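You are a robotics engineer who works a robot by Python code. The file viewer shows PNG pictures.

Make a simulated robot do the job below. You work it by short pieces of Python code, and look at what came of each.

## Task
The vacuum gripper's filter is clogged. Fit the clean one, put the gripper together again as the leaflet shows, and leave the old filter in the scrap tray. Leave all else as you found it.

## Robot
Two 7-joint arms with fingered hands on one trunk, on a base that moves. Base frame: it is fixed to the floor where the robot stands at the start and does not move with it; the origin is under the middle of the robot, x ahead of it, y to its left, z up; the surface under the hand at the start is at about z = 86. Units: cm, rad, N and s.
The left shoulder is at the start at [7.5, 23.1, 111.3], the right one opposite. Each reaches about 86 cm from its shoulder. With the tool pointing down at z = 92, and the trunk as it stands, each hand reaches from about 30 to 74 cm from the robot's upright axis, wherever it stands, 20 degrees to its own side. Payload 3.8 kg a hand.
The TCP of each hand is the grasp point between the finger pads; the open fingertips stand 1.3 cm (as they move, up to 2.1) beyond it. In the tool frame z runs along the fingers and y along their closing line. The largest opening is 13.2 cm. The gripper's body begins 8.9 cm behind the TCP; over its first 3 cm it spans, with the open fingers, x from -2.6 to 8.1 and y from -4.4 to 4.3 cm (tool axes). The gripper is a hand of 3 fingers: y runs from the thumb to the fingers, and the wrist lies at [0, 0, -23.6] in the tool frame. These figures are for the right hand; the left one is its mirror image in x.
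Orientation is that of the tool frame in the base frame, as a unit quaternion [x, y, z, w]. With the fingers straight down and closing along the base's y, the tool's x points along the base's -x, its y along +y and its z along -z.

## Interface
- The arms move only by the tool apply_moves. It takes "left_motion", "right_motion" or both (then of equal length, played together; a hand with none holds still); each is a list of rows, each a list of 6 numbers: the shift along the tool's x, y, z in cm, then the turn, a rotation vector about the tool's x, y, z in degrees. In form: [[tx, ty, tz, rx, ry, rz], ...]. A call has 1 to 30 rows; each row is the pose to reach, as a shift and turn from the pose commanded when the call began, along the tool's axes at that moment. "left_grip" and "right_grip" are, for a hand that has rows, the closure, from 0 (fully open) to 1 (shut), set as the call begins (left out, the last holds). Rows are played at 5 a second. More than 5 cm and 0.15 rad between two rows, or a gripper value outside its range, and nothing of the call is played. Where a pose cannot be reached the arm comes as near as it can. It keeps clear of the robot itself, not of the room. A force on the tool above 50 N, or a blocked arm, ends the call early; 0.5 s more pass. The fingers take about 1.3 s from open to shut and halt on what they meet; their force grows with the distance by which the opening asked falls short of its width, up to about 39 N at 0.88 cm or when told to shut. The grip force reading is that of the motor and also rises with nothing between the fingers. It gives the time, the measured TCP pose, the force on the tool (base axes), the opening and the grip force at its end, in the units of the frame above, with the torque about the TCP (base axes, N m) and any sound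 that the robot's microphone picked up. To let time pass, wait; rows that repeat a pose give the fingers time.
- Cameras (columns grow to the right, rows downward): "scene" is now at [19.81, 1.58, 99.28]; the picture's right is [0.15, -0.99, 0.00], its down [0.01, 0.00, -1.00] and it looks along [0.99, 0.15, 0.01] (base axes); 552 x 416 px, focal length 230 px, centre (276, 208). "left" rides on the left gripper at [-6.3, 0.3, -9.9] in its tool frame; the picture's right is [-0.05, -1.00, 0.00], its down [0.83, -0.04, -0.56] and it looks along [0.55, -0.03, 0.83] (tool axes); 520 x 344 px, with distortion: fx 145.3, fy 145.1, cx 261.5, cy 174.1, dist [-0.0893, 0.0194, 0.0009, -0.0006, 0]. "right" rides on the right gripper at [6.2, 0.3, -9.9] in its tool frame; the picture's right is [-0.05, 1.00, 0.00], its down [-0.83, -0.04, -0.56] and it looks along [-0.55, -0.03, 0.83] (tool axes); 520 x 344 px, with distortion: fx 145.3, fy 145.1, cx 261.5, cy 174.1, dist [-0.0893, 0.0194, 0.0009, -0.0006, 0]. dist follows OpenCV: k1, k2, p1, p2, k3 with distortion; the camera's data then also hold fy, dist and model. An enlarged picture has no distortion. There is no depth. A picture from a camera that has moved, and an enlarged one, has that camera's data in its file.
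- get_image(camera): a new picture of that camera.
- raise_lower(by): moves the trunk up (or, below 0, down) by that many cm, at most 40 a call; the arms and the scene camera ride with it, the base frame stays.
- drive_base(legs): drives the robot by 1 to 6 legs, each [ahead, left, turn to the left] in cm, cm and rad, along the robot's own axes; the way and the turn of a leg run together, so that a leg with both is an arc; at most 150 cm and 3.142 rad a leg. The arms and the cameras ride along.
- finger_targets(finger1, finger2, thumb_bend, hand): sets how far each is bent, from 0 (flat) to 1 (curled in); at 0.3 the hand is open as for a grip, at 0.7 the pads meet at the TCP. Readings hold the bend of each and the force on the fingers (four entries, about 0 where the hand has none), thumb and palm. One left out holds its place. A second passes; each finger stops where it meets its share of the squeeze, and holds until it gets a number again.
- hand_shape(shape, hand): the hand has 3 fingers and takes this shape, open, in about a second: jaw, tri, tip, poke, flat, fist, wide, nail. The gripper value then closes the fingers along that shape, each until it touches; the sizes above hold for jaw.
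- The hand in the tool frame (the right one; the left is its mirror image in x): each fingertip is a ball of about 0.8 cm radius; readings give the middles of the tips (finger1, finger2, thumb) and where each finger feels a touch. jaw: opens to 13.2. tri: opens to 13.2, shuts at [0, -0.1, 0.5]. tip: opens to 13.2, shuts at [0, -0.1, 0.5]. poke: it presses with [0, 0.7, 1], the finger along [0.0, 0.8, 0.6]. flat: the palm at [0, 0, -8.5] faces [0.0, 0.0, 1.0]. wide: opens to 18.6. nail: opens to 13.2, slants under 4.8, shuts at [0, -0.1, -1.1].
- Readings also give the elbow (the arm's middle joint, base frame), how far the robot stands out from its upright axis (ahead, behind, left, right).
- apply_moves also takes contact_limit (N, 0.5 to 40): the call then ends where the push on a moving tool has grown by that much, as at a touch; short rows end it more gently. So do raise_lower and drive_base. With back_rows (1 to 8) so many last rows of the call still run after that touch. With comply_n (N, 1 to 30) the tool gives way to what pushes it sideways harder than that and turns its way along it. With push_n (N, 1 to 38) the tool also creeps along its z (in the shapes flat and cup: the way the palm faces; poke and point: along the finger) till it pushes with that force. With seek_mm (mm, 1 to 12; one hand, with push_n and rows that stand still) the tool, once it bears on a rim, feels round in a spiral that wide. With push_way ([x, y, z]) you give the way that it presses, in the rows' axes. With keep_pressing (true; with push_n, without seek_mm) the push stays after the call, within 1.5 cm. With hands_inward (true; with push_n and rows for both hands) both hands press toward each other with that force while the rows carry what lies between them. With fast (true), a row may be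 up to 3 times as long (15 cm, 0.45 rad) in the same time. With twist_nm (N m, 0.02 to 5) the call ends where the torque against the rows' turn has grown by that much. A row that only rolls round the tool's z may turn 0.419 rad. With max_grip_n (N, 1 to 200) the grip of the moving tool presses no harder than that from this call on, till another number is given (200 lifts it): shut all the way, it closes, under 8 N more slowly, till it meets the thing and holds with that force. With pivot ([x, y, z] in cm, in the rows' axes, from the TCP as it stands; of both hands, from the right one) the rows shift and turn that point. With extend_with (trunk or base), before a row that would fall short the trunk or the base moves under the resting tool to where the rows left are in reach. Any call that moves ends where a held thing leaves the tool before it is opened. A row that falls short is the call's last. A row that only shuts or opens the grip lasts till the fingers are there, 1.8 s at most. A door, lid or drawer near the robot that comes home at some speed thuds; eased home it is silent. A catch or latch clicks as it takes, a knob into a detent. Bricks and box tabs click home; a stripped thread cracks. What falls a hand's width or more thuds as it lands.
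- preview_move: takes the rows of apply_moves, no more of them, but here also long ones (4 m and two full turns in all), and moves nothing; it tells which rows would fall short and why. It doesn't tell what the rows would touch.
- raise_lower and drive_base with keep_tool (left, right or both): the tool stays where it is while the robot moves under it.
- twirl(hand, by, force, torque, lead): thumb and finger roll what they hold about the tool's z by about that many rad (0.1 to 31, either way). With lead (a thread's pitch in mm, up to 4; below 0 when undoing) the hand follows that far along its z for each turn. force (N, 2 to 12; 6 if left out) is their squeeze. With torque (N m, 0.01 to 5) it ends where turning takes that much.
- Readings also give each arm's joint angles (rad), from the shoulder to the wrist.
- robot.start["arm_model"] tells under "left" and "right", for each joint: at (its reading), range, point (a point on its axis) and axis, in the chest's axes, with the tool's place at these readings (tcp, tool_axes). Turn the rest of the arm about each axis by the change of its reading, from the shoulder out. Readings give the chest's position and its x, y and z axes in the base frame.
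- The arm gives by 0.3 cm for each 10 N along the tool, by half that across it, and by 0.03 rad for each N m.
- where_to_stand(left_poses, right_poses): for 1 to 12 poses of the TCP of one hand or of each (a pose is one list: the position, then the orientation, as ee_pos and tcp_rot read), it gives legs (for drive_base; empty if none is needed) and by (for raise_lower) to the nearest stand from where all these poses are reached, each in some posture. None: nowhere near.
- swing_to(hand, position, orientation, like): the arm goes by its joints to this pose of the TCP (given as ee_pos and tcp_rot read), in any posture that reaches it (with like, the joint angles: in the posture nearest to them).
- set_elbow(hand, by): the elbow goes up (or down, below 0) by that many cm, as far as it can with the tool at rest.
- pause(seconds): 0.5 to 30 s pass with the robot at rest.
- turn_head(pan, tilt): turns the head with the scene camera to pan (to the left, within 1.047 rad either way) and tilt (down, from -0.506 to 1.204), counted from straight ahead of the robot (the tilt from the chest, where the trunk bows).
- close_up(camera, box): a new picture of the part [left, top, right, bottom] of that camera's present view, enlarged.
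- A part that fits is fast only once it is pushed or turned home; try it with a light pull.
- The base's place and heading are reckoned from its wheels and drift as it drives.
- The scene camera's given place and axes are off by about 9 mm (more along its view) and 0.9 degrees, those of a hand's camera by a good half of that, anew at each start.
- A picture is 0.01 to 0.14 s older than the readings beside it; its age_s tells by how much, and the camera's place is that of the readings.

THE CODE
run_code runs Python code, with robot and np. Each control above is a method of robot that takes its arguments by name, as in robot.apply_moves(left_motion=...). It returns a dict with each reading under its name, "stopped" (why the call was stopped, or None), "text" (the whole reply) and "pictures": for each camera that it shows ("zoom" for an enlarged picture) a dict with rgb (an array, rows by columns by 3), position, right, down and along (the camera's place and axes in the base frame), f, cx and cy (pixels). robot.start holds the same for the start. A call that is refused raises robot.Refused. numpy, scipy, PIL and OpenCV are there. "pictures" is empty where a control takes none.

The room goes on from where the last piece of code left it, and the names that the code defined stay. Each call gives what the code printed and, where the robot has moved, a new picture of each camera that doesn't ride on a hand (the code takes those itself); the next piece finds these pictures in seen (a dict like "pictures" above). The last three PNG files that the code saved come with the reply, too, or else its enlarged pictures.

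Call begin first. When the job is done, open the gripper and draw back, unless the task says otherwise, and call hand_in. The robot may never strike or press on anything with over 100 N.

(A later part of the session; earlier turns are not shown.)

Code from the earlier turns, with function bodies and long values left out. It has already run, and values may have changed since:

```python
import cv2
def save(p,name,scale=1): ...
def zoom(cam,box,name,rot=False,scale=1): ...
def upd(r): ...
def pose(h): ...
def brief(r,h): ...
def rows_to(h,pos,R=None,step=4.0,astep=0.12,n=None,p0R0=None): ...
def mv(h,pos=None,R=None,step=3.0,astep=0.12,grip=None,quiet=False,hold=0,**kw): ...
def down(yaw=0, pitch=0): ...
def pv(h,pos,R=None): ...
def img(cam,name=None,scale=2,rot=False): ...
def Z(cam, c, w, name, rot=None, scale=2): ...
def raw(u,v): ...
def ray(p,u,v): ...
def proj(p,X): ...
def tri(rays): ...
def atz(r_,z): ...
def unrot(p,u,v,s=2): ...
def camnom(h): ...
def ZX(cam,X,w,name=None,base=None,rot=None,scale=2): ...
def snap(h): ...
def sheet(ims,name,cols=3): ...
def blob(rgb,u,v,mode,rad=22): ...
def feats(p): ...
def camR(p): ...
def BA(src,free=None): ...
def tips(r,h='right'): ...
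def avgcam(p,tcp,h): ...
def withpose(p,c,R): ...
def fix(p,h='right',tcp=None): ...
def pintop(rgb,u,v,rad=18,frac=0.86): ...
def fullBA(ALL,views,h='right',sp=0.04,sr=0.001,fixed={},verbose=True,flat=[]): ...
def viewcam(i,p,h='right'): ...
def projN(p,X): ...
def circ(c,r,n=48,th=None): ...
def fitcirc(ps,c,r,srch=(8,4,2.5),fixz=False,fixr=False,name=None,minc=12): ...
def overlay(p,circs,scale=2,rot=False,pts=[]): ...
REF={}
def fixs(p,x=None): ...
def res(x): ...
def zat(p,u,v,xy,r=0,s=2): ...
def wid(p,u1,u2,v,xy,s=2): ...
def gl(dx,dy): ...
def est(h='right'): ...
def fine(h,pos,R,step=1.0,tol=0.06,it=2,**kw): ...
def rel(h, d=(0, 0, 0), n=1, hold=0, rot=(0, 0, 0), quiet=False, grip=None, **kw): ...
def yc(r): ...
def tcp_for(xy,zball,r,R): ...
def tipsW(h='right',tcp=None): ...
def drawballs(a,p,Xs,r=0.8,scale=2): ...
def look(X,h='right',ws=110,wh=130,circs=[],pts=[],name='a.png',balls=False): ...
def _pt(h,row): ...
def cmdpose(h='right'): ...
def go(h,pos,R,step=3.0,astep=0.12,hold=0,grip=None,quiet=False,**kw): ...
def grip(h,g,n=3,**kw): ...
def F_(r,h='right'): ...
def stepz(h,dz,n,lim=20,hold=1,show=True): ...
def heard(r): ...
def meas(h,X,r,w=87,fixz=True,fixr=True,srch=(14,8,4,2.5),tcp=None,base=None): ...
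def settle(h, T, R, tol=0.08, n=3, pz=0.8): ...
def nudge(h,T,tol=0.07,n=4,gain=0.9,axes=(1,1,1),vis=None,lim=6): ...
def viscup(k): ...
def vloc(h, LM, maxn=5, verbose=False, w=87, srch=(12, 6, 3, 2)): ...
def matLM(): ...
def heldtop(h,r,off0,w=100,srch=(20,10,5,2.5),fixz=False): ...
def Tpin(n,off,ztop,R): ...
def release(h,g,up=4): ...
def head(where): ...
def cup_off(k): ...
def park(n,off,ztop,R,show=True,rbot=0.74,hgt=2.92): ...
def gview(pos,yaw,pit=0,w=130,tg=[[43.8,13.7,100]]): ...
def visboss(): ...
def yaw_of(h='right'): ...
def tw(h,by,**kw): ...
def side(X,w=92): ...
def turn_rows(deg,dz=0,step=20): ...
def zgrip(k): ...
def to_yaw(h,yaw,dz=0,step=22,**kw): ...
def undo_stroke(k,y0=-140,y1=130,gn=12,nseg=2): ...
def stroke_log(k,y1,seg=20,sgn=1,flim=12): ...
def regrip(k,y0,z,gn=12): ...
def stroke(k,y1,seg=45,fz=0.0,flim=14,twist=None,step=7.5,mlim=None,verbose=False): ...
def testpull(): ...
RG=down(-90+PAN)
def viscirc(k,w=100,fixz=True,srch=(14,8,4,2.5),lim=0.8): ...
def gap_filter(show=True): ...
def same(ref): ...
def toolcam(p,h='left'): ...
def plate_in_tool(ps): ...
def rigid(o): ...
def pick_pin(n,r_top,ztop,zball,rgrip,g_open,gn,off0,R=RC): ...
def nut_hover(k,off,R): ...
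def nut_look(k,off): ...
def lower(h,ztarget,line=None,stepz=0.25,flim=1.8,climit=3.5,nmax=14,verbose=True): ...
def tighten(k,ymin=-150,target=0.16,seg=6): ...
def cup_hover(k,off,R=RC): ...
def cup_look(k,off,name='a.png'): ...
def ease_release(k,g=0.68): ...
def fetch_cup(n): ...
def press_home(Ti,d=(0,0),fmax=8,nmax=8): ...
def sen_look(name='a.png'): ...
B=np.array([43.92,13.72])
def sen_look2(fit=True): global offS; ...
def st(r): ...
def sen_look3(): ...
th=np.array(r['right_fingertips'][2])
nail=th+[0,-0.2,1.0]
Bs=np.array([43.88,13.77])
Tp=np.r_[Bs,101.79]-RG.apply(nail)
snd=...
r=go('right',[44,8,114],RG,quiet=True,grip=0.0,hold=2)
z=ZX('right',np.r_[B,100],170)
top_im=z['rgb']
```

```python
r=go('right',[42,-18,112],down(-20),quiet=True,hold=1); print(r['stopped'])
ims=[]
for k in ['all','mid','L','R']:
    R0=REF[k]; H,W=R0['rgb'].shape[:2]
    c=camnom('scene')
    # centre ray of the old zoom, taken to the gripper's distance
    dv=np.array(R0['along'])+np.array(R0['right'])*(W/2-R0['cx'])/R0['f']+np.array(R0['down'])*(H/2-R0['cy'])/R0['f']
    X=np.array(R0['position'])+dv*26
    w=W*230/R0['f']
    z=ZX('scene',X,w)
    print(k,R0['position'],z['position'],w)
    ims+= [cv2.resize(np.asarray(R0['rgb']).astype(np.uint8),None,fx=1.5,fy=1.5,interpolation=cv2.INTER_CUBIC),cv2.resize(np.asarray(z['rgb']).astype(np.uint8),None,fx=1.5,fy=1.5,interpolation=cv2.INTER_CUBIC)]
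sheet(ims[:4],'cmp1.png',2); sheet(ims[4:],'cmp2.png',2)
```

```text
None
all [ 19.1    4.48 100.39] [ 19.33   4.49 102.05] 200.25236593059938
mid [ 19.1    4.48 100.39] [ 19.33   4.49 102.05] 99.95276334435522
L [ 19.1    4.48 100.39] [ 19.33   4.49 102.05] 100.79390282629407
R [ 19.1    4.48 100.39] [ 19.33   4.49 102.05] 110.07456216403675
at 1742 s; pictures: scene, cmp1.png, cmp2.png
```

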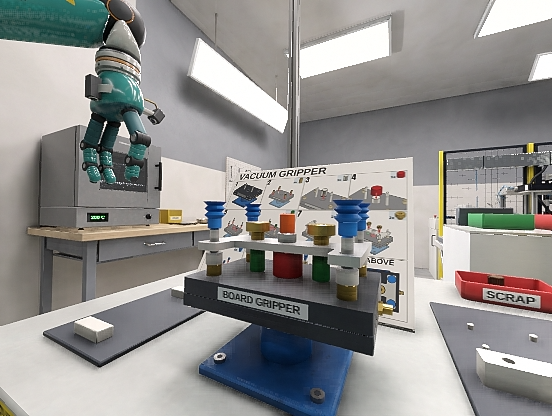

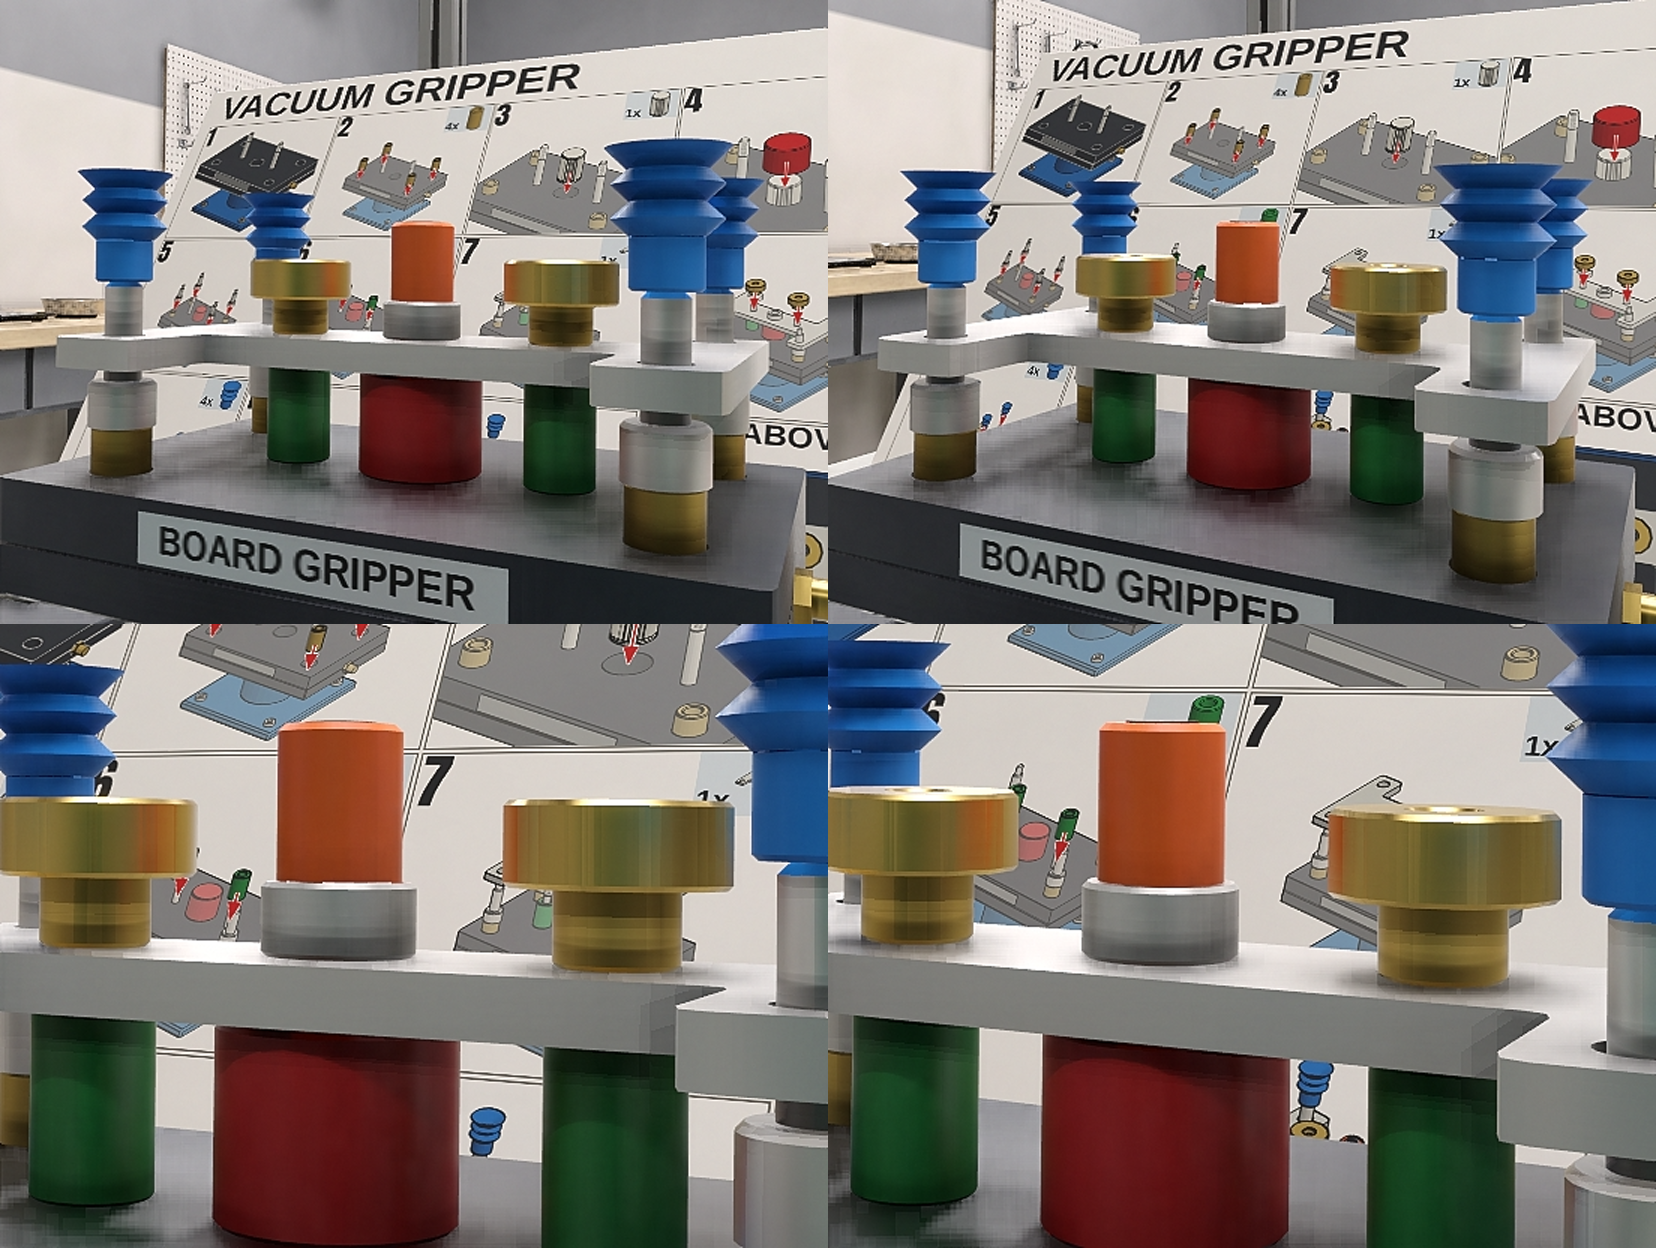

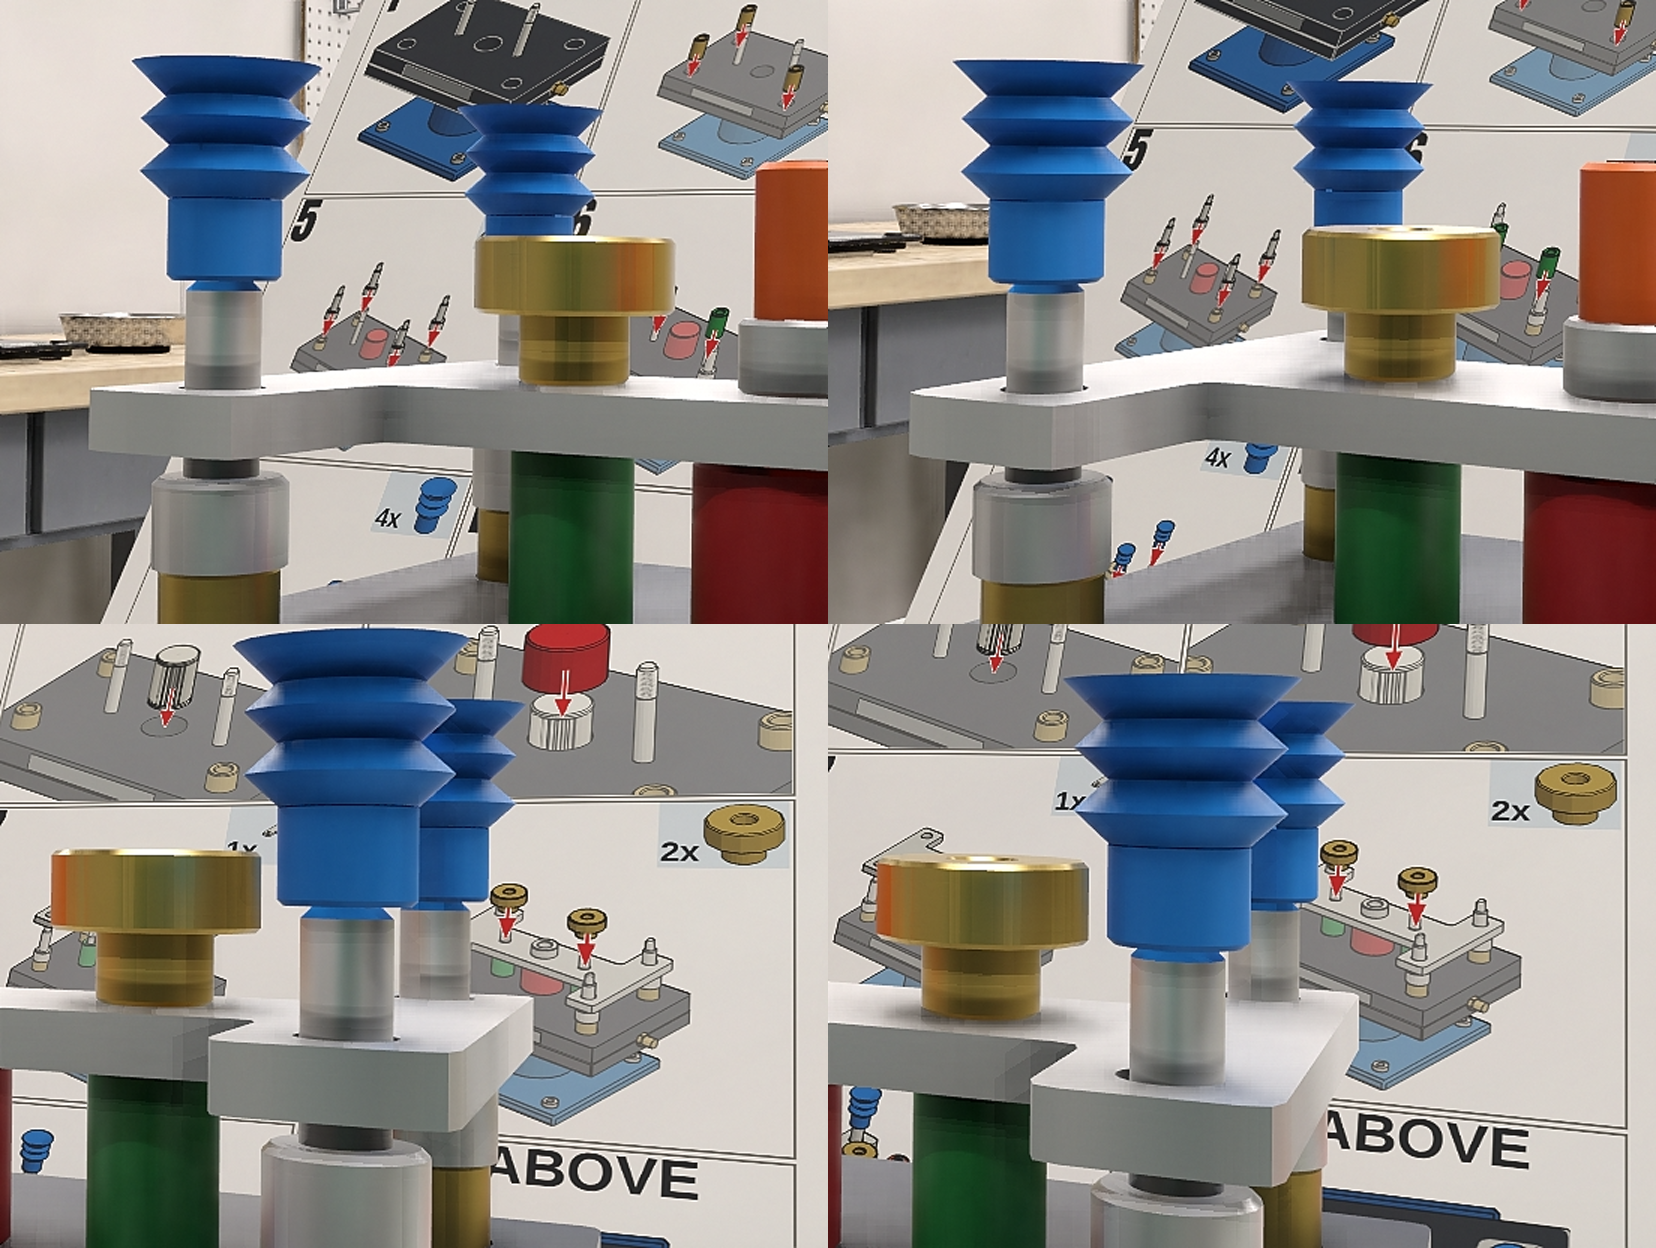

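```python
r=go('right',[62,-15,108],down(0,0),quiet=True,hold=1); print(r['stopped'])
im=robot.get_image(camera='right')['pictures']['right']['rgb']
z=ZX('right',[77.5,-15.5,88],120)
A=cv2.resize(np.asarray(im).astype(np.uint8)[::-1,::-1].copy(),None,fx=1.7,fy=1.7,interpolation=cv2.INTER_CUBIC)
Bz=cv2.resize(np.asarray(z['rgb']).astype(np.uint8)[::-1,::-1].copy(),None,fx=1.7,fy=1.7,interpolation=cv2.INTER_CUBIC)
r=go('right',[38,-28,112],down(0),quiet=True,hold=1,grip=0.0); print(r['stopped'],r['right_opening'])
Rl=cmdpose('left')[1]
r=go('left',[36,44,112],Rl,quiet=True,hold=1,grip=0.0); print(r['stopped'],r['left_opening'])
r=upd(robot.turn_head(pan=0.15,tilt=0.0))
now=robot.get_image(camera='scene')['pictures']['scene']['rgb']
st0=robot.start['pictures']['scene']['rgb']
C=cv2.resize(np.asarray(st0).astype(np.uint8),None,fx=1.6,fy=1.6,interpolation=cv2.INTER_CUBIC); D=cv2.resize(np.asarray(now).astype(np.uint8),None,fx=1.6,fy=1.6,interpolation=cv2.INTER_CUBIC)
sheet([A,Bz,C,D],'fin.png',2)
```

```text
None
None 13.06
None 13.11
at 1748 s; pictures: scene, fin.png
```

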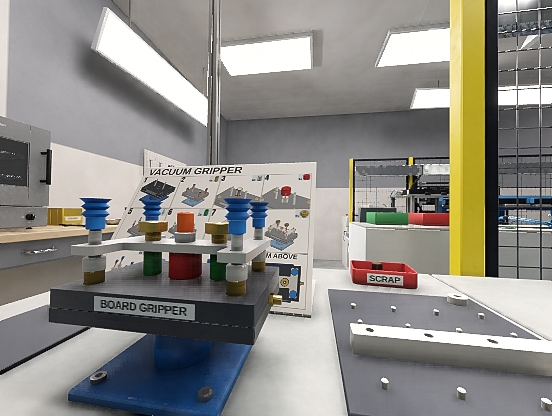

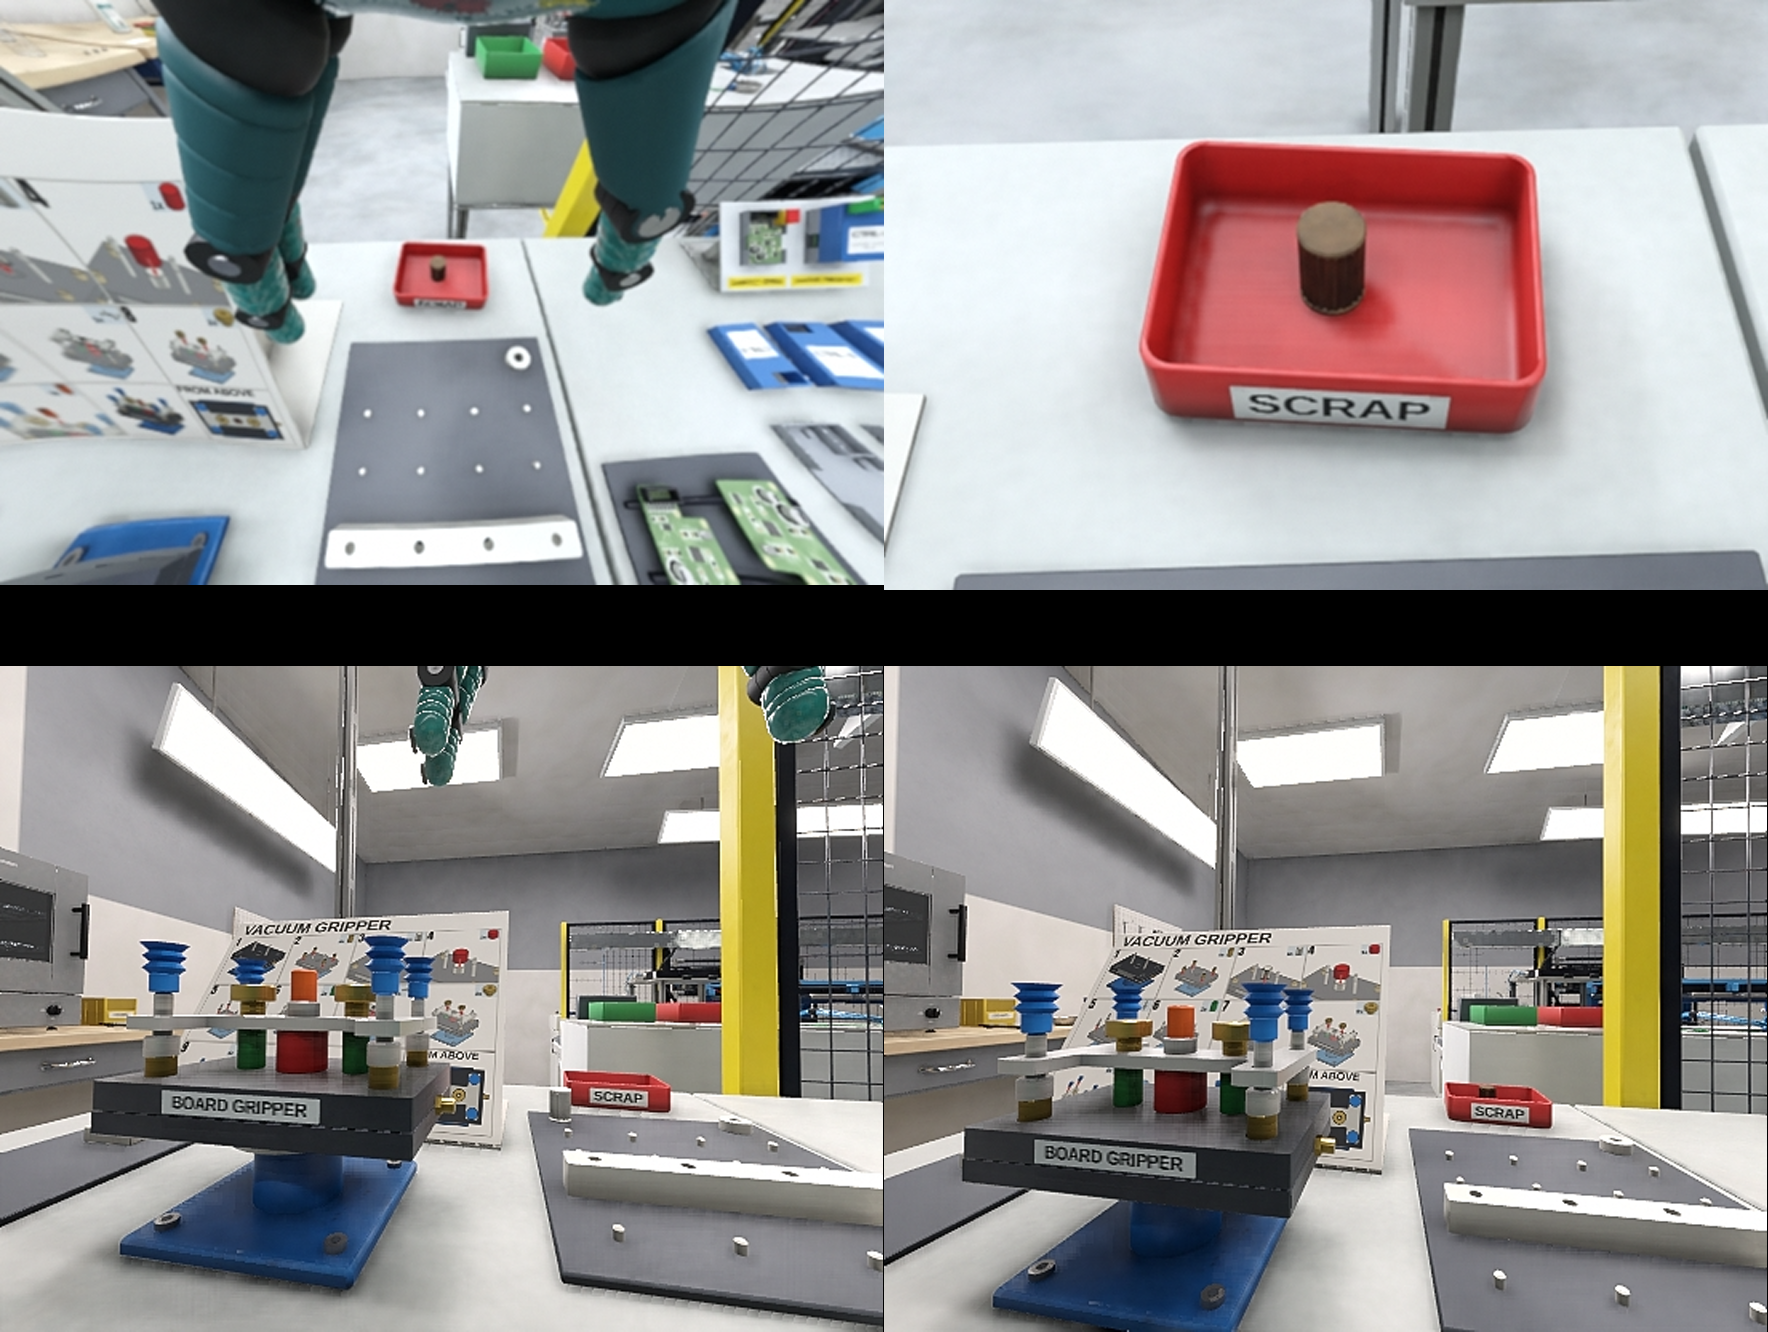

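Request:
hand_in()

```text
Handed in.
```

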